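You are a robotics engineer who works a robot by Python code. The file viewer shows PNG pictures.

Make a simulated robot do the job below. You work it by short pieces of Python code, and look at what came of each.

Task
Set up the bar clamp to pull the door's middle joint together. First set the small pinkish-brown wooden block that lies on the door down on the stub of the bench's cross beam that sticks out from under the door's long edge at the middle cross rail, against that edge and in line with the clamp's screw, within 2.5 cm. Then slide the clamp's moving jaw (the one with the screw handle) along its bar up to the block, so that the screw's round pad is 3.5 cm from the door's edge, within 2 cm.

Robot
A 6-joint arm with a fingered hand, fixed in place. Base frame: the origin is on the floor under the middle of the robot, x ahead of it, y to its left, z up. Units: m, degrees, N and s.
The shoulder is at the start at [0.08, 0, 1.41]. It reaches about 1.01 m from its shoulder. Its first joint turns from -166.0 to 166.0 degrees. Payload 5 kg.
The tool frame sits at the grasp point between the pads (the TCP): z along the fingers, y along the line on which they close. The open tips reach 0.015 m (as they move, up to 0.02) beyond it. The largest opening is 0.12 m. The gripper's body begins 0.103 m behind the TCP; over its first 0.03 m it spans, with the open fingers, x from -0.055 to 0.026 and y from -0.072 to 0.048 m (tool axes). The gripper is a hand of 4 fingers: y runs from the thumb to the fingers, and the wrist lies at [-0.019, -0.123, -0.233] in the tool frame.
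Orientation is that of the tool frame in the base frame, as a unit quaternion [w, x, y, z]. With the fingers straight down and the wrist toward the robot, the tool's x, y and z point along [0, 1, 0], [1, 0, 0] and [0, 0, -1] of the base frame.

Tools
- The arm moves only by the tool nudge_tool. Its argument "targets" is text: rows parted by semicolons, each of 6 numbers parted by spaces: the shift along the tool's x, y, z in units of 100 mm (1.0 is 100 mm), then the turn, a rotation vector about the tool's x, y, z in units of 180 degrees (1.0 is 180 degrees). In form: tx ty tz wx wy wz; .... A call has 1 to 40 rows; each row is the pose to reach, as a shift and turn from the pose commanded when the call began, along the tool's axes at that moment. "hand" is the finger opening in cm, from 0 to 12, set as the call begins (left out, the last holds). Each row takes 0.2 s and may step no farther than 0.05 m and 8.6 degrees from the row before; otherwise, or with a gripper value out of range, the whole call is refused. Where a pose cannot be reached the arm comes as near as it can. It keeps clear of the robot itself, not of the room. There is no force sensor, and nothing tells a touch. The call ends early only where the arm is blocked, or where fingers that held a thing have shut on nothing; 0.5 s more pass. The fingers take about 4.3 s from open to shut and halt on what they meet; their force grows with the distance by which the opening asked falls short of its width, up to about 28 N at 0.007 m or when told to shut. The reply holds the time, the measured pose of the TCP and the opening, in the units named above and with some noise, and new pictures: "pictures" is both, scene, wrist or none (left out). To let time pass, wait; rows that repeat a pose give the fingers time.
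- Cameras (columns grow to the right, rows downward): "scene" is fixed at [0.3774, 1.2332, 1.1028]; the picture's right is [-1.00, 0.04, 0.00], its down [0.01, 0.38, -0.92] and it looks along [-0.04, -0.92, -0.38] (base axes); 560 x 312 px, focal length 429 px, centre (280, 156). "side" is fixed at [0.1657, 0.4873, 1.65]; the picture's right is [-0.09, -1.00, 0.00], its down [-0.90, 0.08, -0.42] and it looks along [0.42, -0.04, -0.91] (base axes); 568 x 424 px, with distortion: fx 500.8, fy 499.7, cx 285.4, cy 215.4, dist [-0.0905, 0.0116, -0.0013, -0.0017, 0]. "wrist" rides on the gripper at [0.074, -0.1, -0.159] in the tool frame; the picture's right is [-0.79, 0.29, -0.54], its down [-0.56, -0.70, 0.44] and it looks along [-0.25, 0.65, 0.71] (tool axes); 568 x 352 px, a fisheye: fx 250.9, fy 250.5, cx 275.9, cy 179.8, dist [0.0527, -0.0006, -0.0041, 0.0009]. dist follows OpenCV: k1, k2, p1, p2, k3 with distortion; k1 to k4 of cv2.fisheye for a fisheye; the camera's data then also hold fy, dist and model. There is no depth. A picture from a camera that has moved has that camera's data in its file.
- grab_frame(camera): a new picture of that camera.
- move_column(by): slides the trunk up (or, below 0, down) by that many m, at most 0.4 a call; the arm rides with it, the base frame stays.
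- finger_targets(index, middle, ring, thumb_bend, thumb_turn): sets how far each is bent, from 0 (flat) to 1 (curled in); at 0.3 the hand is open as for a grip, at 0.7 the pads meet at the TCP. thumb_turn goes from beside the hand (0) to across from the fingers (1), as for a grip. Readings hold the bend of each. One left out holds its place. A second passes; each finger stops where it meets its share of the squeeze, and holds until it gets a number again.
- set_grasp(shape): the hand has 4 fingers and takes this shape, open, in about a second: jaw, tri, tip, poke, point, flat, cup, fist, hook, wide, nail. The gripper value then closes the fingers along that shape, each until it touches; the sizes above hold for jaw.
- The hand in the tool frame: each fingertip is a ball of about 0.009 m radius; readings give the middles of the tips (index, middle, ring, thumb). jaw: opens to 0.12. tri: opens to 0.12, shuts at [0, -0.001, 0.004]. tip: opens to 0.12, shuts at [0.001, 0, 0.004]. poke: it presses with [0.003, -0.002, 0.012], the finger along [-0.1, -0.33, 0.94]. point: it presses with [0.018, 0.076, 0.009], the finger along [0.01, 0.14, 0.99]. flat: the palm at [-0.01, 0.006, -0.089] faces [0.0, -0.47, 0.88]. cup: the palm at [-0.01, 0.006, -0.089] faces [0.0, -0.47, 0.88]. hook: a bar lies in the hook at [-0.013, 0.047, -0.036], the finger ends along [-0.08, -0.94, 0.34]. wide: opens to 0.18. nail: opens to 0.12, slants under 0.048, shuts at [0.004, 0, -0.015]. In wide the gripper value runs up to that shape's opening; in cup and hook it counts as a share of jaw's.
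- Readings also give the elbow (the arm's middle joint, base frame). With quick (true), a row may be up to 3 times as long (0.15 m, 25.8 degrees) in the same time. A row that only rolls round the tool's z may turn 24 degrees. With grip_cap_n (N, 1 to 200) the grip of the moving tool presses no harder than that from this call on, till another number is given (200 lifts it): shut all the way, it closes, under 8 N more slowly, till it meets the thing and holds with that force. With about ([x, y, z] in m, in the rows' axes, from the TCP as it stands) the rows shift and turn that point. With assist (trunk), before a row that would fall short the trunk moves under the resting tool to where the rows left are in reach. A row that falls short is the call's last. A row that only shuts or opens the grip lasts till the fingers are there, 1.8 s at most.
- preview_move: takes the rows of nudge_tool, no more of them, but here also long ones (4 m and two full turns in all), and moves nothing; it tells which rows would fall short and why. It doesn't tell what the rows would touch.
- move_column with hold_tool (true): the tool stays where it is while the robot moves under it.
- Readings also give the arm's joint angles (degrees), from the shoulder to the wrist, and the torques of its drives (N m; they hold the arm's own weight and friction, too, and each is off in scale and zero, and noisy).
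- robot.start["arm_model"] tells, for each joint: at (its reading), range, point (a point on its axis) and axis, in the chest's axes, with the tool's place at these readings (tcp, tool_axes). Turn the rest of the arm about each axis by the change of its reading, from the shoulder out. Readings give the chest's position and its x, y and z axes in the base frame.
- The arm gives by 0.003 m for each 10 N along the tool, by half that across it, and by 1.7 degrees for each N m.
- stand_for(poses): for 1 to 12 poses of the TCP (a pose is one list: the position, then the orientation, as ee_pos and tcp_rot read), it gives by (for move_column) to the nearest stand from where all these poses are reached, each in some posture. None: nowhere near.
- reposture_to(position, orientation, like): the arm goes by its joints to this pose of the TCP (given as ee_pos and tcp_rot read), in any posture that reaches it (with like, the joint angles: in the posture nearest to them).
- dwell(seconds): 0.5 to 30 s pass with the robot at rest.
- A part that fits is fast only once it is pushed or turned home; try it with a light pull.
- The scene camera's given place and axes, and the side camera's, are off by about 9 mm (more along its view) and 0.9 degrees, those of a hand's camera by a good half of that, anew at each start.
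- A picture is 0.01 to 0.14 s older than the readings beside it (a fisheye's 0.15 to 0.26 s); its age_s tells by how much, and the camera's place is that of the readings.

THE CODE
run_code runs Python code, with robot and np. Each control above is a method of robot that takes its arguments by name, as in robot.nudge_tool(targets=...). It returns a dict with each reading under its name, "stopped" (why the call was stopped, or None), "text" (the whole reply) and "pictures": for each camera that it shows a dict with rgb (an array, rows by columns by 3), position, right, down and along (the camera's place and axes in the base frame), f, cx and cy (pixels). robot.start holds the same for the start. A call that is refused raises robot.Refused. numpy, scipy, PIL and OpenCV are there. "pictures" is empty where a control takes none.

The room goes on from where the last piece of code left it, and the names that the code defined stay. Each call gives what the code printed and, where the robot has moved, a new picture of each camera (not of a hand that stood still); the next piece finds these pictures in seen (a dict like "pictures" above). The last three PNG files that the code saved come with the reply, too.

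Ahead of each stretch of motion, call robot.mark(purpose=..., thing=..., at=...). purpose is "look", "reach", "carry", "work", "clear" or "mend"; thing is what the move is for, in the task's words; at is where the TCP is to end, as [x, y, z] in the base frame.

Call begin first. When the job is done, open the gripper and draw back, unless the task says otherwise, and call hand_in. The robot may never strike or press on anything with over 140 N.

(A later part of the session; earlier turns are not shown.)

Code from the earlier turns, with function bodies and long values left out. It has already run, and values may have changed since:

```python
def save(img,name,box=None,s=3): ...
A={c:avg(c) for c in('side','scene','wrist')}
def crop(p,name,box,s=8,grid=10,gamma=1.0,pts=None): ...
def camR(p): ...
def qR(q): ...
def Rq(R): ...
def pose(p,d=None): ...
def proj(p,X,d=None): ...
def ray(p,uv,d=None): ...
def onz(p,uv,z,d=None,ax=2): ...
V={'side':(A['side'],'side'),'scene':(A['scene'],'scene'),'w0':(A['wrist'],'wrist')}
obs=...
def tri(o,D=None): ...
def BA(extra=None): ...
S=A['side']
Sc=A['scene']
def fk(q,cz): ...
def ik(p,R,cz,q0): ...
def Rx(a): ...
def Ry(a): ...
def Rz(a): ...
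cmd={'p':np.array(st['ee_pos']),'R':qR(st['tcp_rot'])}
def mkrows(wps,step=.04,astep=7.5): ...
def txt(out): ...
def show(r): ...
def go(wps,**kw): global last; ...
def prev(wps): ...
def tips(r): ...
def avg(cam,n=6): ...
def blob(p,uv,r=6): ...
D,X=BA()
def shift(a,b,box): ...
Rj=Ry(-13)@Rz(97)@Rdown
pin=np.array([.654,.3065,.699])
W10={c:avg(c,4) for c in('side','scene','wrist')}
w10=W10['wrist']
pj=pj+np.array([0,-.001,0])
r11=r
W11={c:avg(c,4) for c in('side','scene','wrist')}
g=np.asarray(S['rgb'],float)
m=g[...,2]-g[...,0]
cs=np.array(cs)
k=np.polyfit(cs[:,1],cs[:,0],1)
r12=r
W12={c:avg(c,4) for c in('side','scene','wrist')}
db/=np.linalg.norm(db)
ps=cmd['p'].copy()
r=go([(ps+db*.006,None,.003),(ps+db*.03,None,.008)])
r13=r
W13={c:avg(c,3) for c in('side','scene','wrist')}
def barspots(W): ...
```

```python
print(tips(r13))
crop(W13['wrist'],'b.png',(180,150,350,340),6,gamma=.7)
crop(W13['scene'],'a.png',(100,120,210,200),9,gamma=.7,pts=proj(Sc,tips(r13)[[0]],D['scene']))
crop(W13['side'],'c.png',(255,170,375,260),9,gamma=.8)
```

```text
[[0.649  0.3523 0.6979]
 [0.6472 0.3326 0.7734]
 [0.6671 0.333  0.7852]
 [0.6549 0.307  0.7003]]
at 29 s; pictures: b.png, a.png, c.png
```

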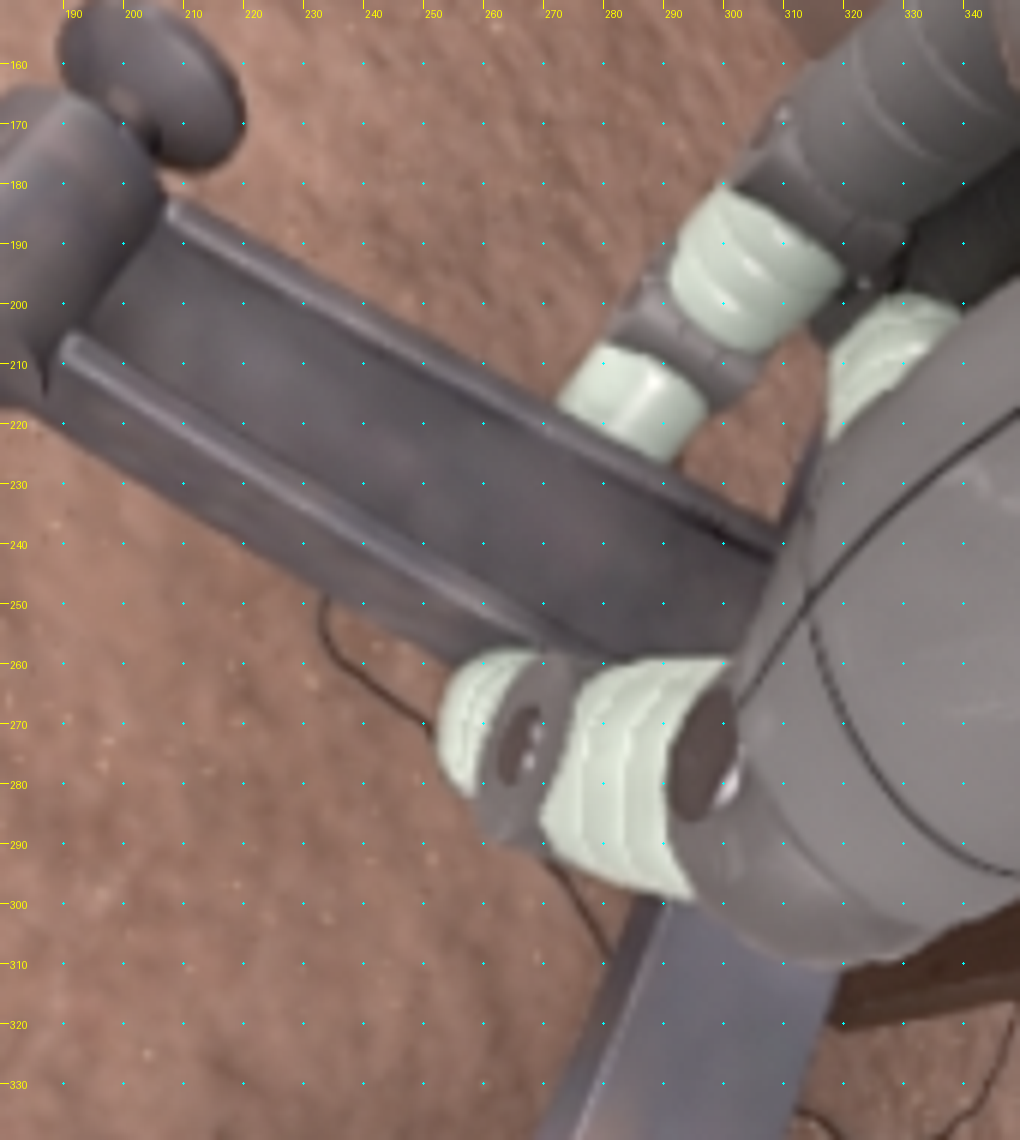

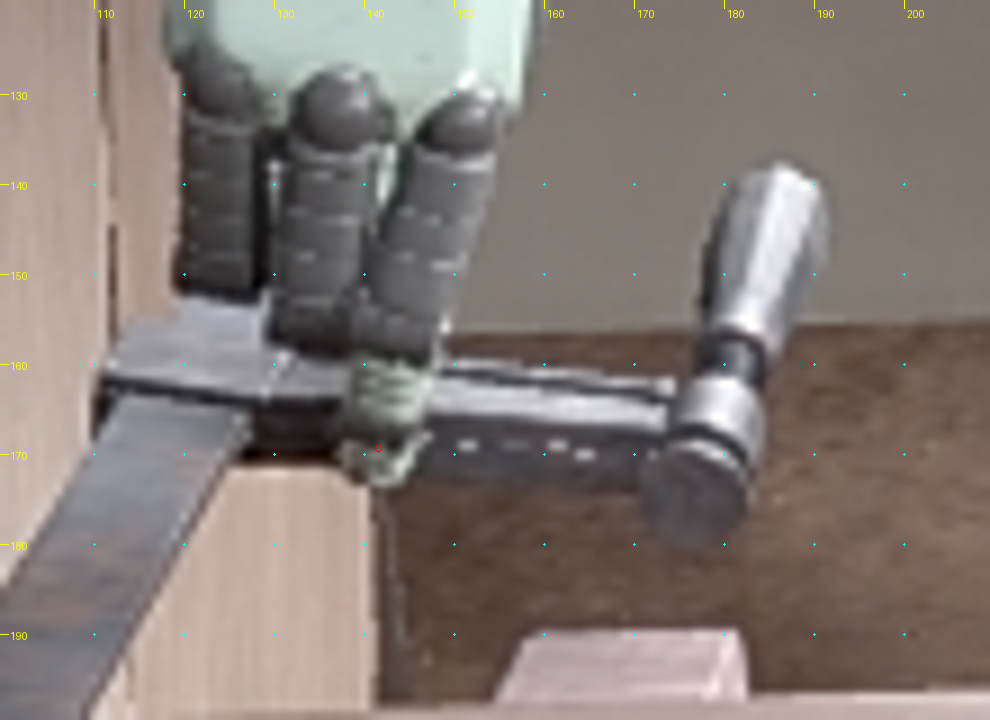

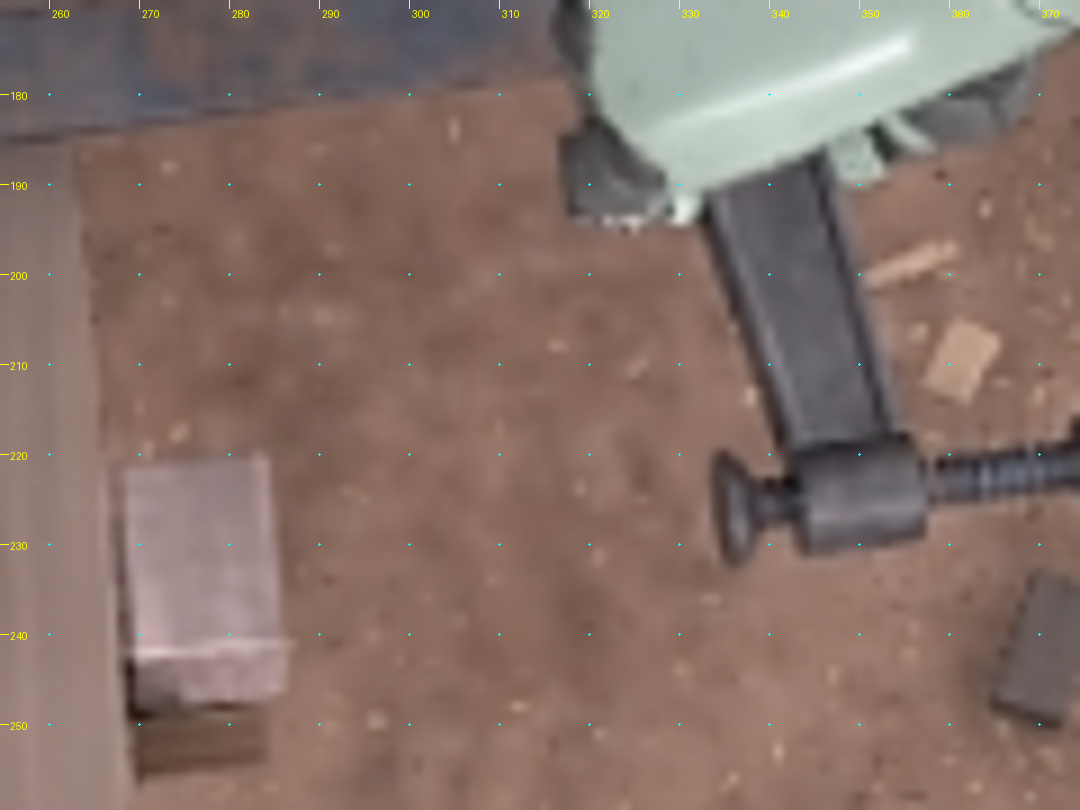

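```python
print(onz(S,(334.2,226),.68,D['side']),onz(S,(285,230),.69,D['side']))
r=go([(ps+db*.118,None,.011),(ps+db*.128,None,.005)]); r14=r
W14={c:avg(c,4) for c in('side','scene','wrist')}
print(barspots(W14))
crop(W14['wrist'],'b.png',(140,90,340,310),5,gamma=.7)
crop(W14['side'],'c.png',(245,180,325,260),12,gamma=.8,grid=5)
```

```text
[0.5742 0.3492 0.68  ] [0.5709 0.4529 0.69  ]
stopped None
clock 31.3
ee_pos [0.6481, 0.4317, 0.7032]
tcp_rot [0.113, -0.059, 0.992, -0.011]
gripper_width 0.027
bend [0.64, 1.0, 1.0, 0.58, 1.0]
fingertips [[0.002, 0.0181, 0.0042], [-0.011, -0.0039, -0.0695], [-0.0336, -0.0052, -0.078], [0.0013, -0.0276, 0.0036]]
joint angles [-29.8, 41.3, 0.0, 68.0, 27.4, -84.0, -68.0]
joint torques [-4.52, 33.98, 0.29, 14.78, 3.54, 1.53, 0.12]
chest position [0.0004, -0.0003, 1.1425]
cmd [0.6471 0.4344 0.7044] rows 10
[[32.8, 202.8], [204.1, 187.6], [233.7, 179.0]]
at 31 s; pictures: scene, wrist, side, b.png, c.png
```

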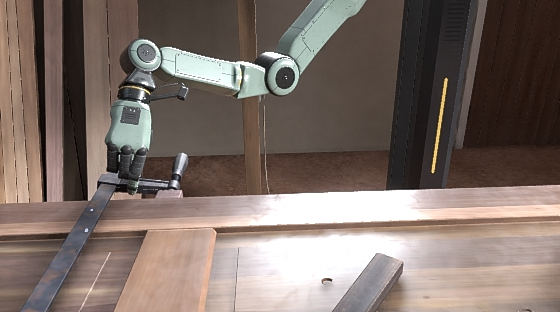

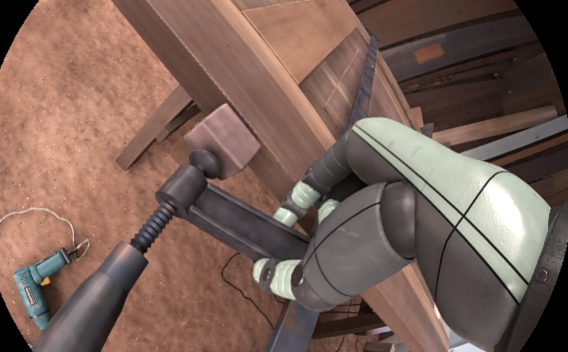

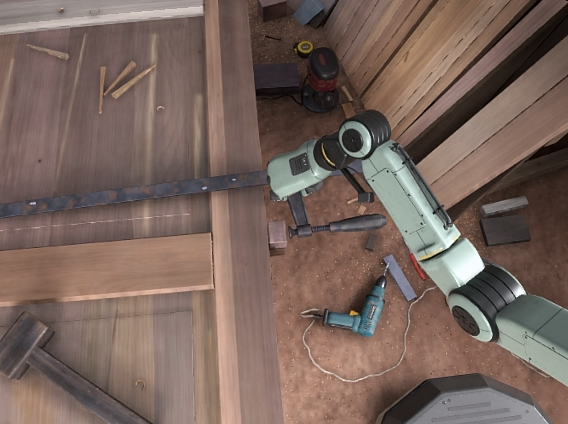

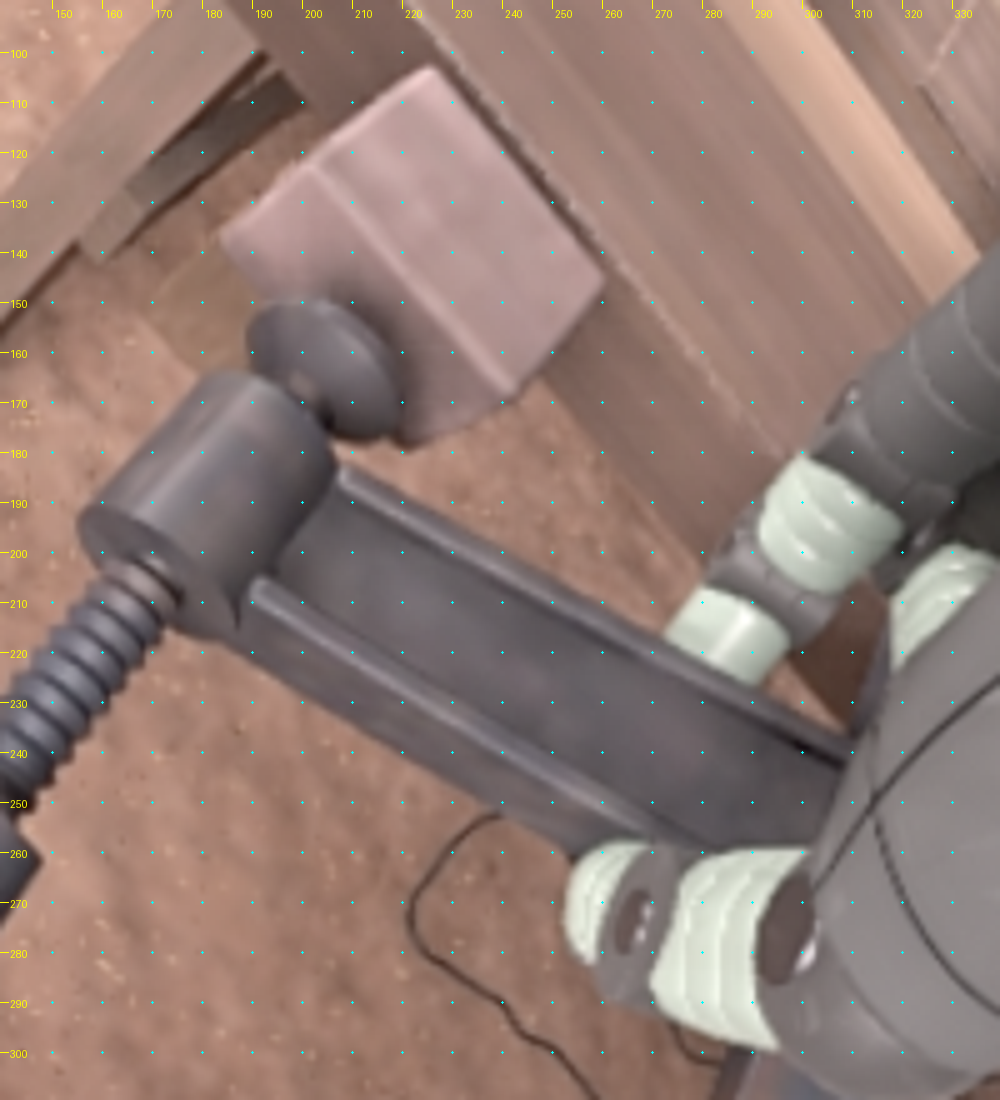

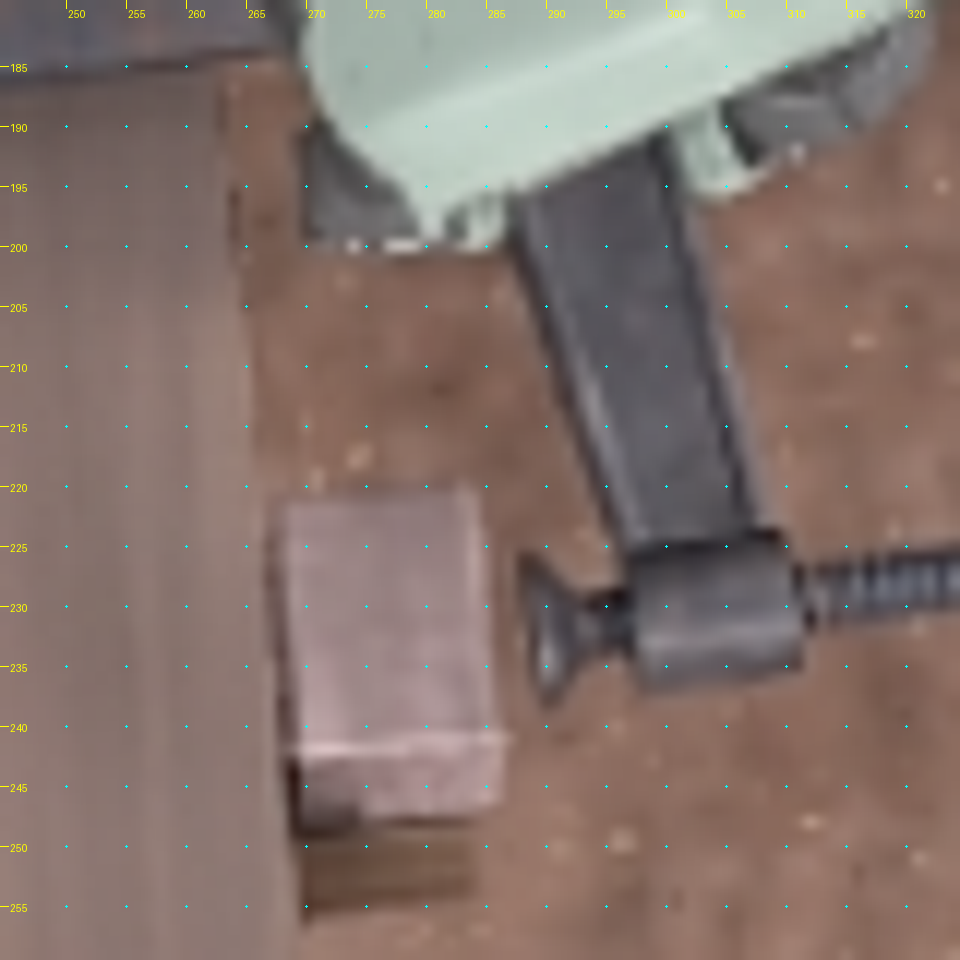

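```python
print(onz(S,(288.3,232),.68,D['side']))
r=go([(ps+db*.1365,None,.003)]); r15=r
W15={c:avg(c,4) for c in('side','scene','wrist')}
print(barspots(W15),tips(r15))
crop(W15['wrist'],'b.png',(140,90,340,310),5,gamma=.7)
crop(W15['side'],'c.png',(245,180,325,260),12,gamma=.8,grid=5)
```

```text
[0.5699 0.4461 0.68  ]
stopped None
clock 32.4
ee_pos [0.6476, 0.4394, 0.7032]
tcp_rot [0.113, -0.06, 0.992, -0.01]
gripper_width 0.027
bend [0.64, 1.0, 1.0, 0.58, 1.0]
fingertips [[0.002, 0.0181, 0.0042], [-0.011, -0.0039, -0.0695], [-0.0336, -0.0052, -0.078], [0.0013, -0.0276, 0.0036]]
joint angles [-30.5, 42.0, 0.0, 66.7, 27.1, -83.2, -67.8]
joint torques [-4.6, 33.18, 0.37, 14.52, 3.52, 1.45, 0.21]
chest position [0.0003, -0.0004, 1.1426]
cmd [0.6467 0.4428 0.7044] rows 3
[[32.8, 202.8], [204.1, 187.6], [233.7, 179.0]] [[0.6445 0.4571 0.6981]
 [0.643  0.4373 0.7735]
 [0.6631 0.4388 0.7869]
 [0.6504 0.4118 0.7003]]
at 32 s; pictures: scene, wrist, side, b.png, c.png
```

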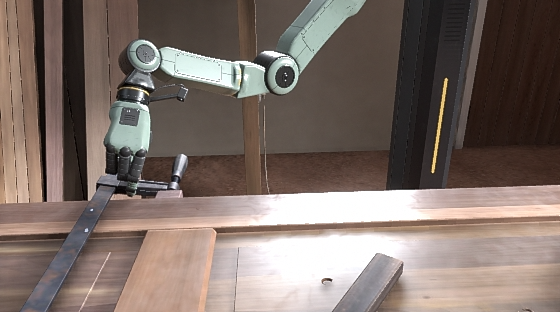

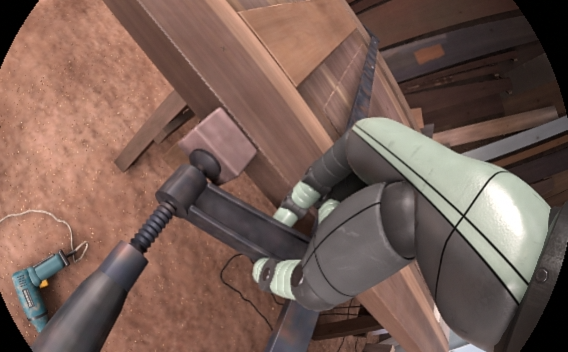

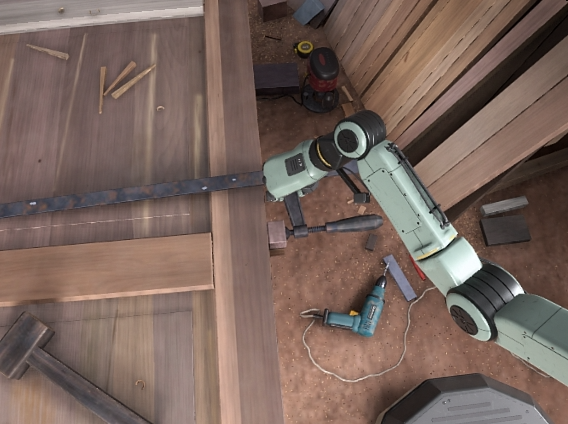

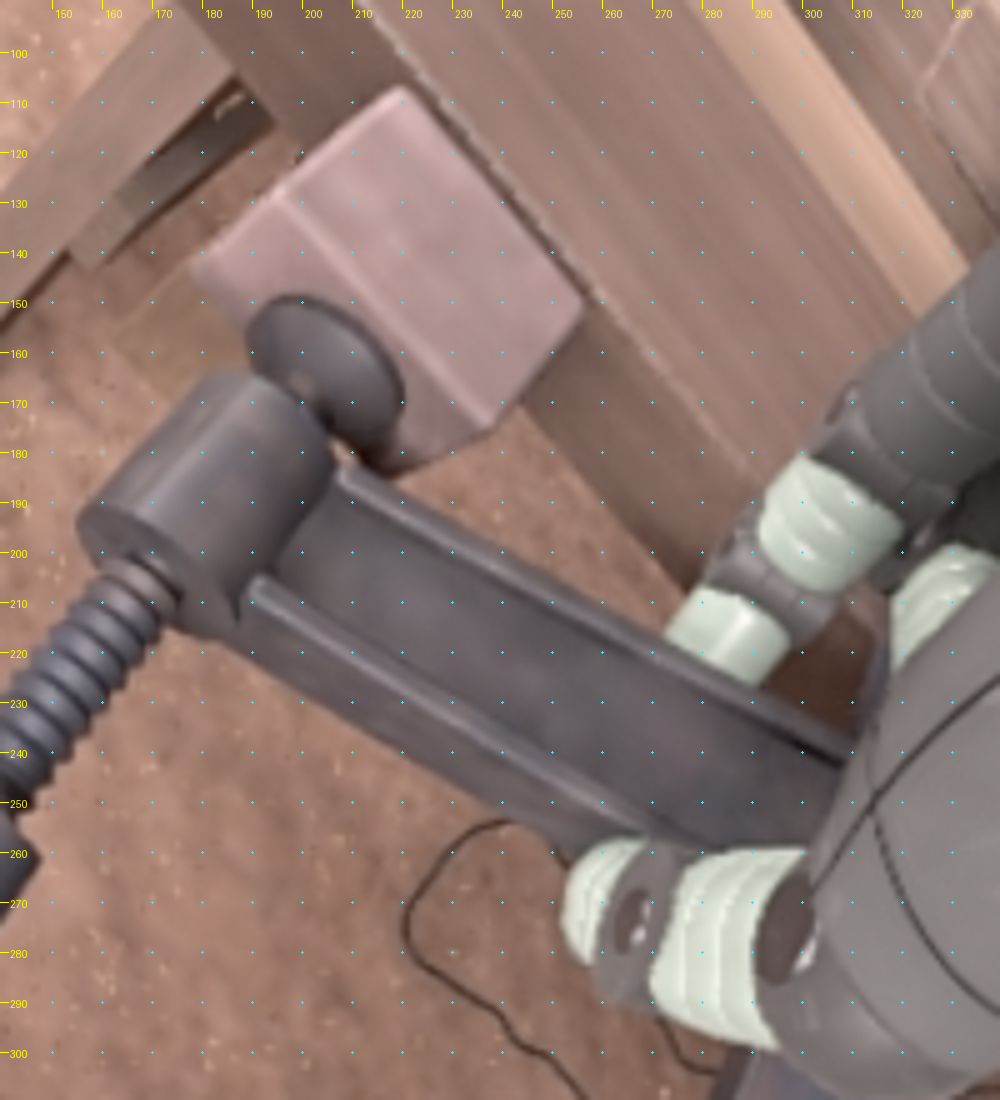

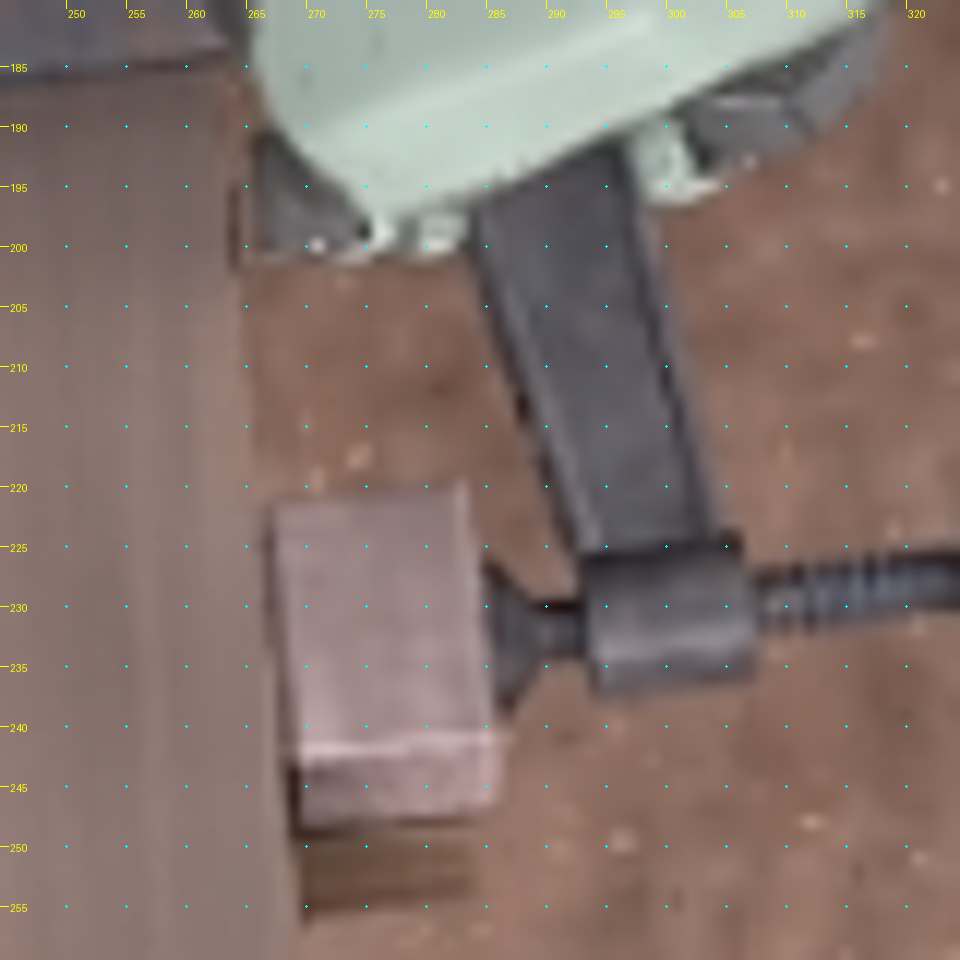

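```python
pr=cmd['p']-db*.005
pe=pr-Rj[:,2]*.13
robot.mark(purpose='clear',thing="clamp's moving jaw",at=pe.tolist())
r=go([(pr,None,.0013)],hand=4.8)
if r['gripper_width']>.04:
    r=go([(pr-Rj[:,2]*.035,None,.012)])
    r=go([(pe,None,.025)],hand=8)
r16=r
W16={c:avg(c,5) for c in('side','scene','wrist')}
print(barspots(W16))
crop(W16['wrist'],'b.png',(130,130,330,330),5,gamma=.7)
crop(W16['side'],'c.png',(245,180,325,260),12,gamma=.8,grid=5)
```

```text
stopped None
clock 33.7
ee_pos [0.6476, 0.4382, 0.704]
tcp_rot [0.115, -0.06, 0.992, -0.008]
gripper_width 0.048
bend [0.54, 0.95, 0.97, 0.55, 1.0]
fingertips [[0.0005, 0.0329, 0.0049], [-0.011, -0.0041, -0.0588], [-0.0334, -0.0081, -0.0681], [-0.0005, -0.0345, 0.0029]]
joint angles [-30.2, 41.7, 0.0, 67.4, 27.5, -83.5, -68.0]
joint torques [-2.13, 31.7, 0.33, 13.38, 1.48, 0.85, 0.1]
chest position [-0.0005, 0.0009, 1.143]
cmd [0.6469 0.4379 0.7044] rows 4
stopped None
clock 34.8
ee_pos [0.6398, 0.4372, 0.7369]
tcp_rot [0.115, -0.061, 0.991, -0.01]
gripper_width 0.0486
bend [0.54, 0.93, 0.95, 0.54, 1.0]
fingertips [[0.0005, 0.0329, 0.0049], [-0.0109, -0.0045, -0.0556], [-0.0321, -0.0077, -0.0655], [0.0016, -0.0335, 0.0023]]
joint angles [-30.6, 42.0, 0.0, 72.6, 27.1, -88.2, -65.3]
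joint torques [-1.83, 31.64, 0.46, 12.7, 1.57, 0.77, 0.08]
chest position [-0.0006, 0.0009, 1.143]
cmd [0.6391 0.4379 0.7385] rows 3
stopped None
clock 36.0
ee_pos [0.6182, 0.437, 0.8299]
tcp_rot [0.112, -0.061, 0.992, -0.007]
gripper_width 0.0781
bend [0.43, 0.93, 0.95, 0.44, 1.0]
fingertips [[0.0008, 0.0492, 0.0051], [-0.0109, -0.0045, -0.0556], [-0.0321, -0.0077, -0.0655], [0.0, -0.0503, 0.0028]]
joint angles [-31.5, 45.6, 0.0, 82.6, 27.4, -100.0, -58.2]
joint torques [-1.88, 32.76, 0.55, 11.82, 1.28, 0.93, 0.1]
chest position [-0.0006, 0.0009, 1.1429]
cmd [0.6177 0.4379 0.831 ] rows 4
[[32.8, 202.8], [204.1, 187.6], [233.7, 179.0]]
at 36 s; pictures: scene, wrist, side, b.png, c.png
```

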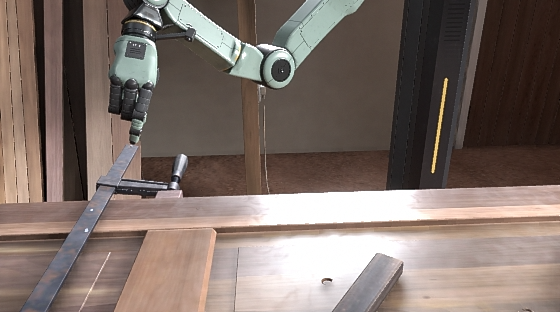

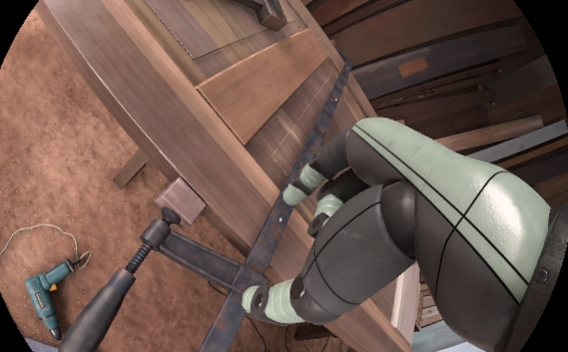

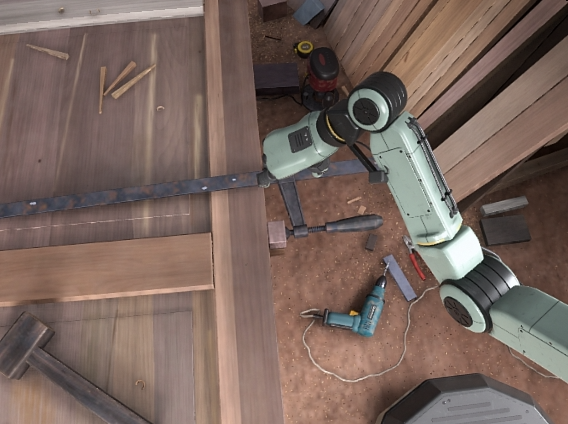

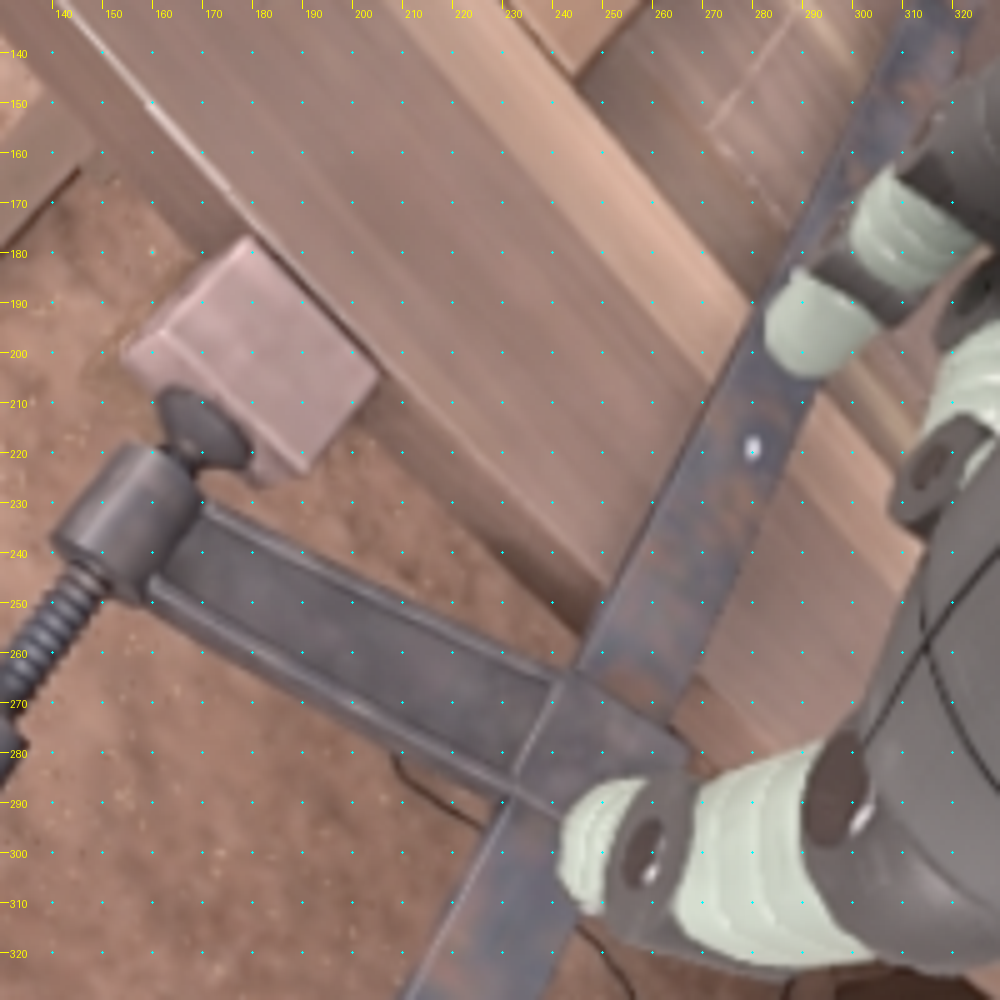

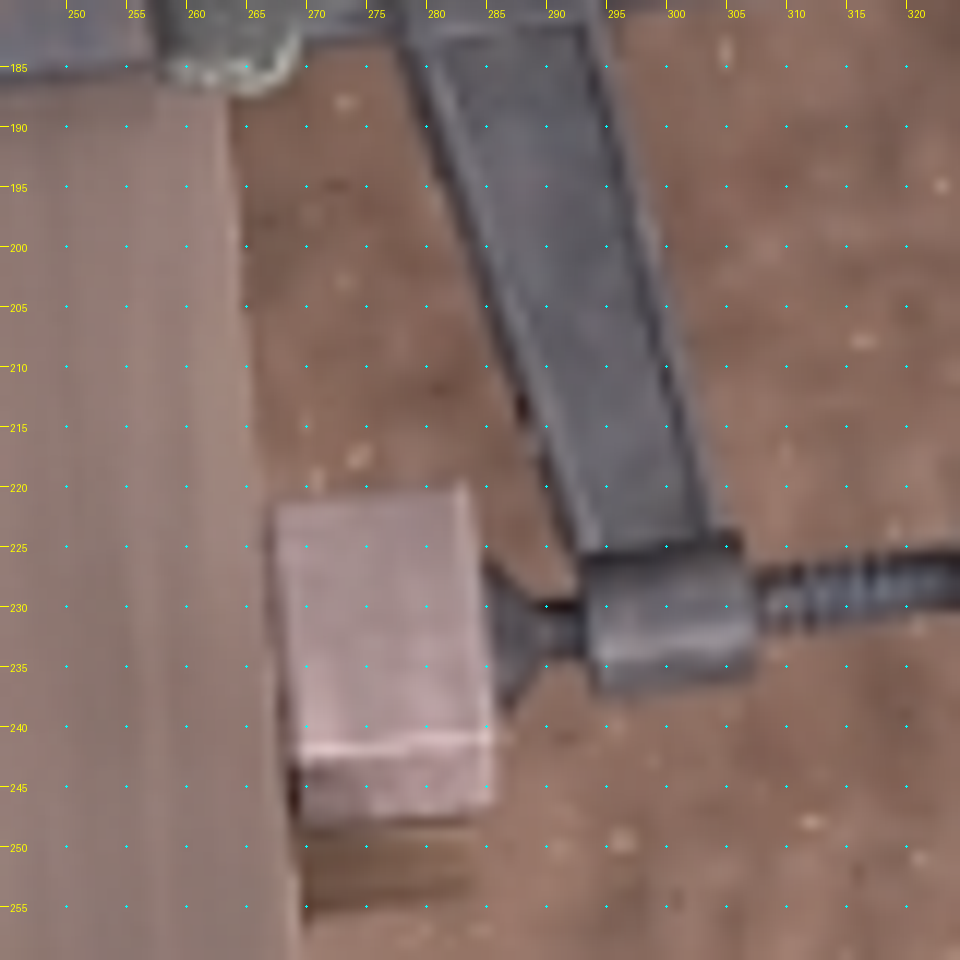

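```python
pad=onz(S,(284.6,232.5),.68,D['side']); edge=onz(S,(267.2,230),.6995,D['side']); blk=onz(S,(276.3,231.2),.696,D['side'])
print('pad to edge',edge[1]-pad[1],'block off screw line',blk[0]-pad[0],'block centre to edge',edge[1]-blk[1])
```

```text
pad to edge 0.035557245229294876 block off screw line -0.002114073373639669 block centre to edge 0.018321630314531823
at 36 s; pictures: none, as the robot has not moved
```

Request:
hand_in()

```text
Handed in.
```

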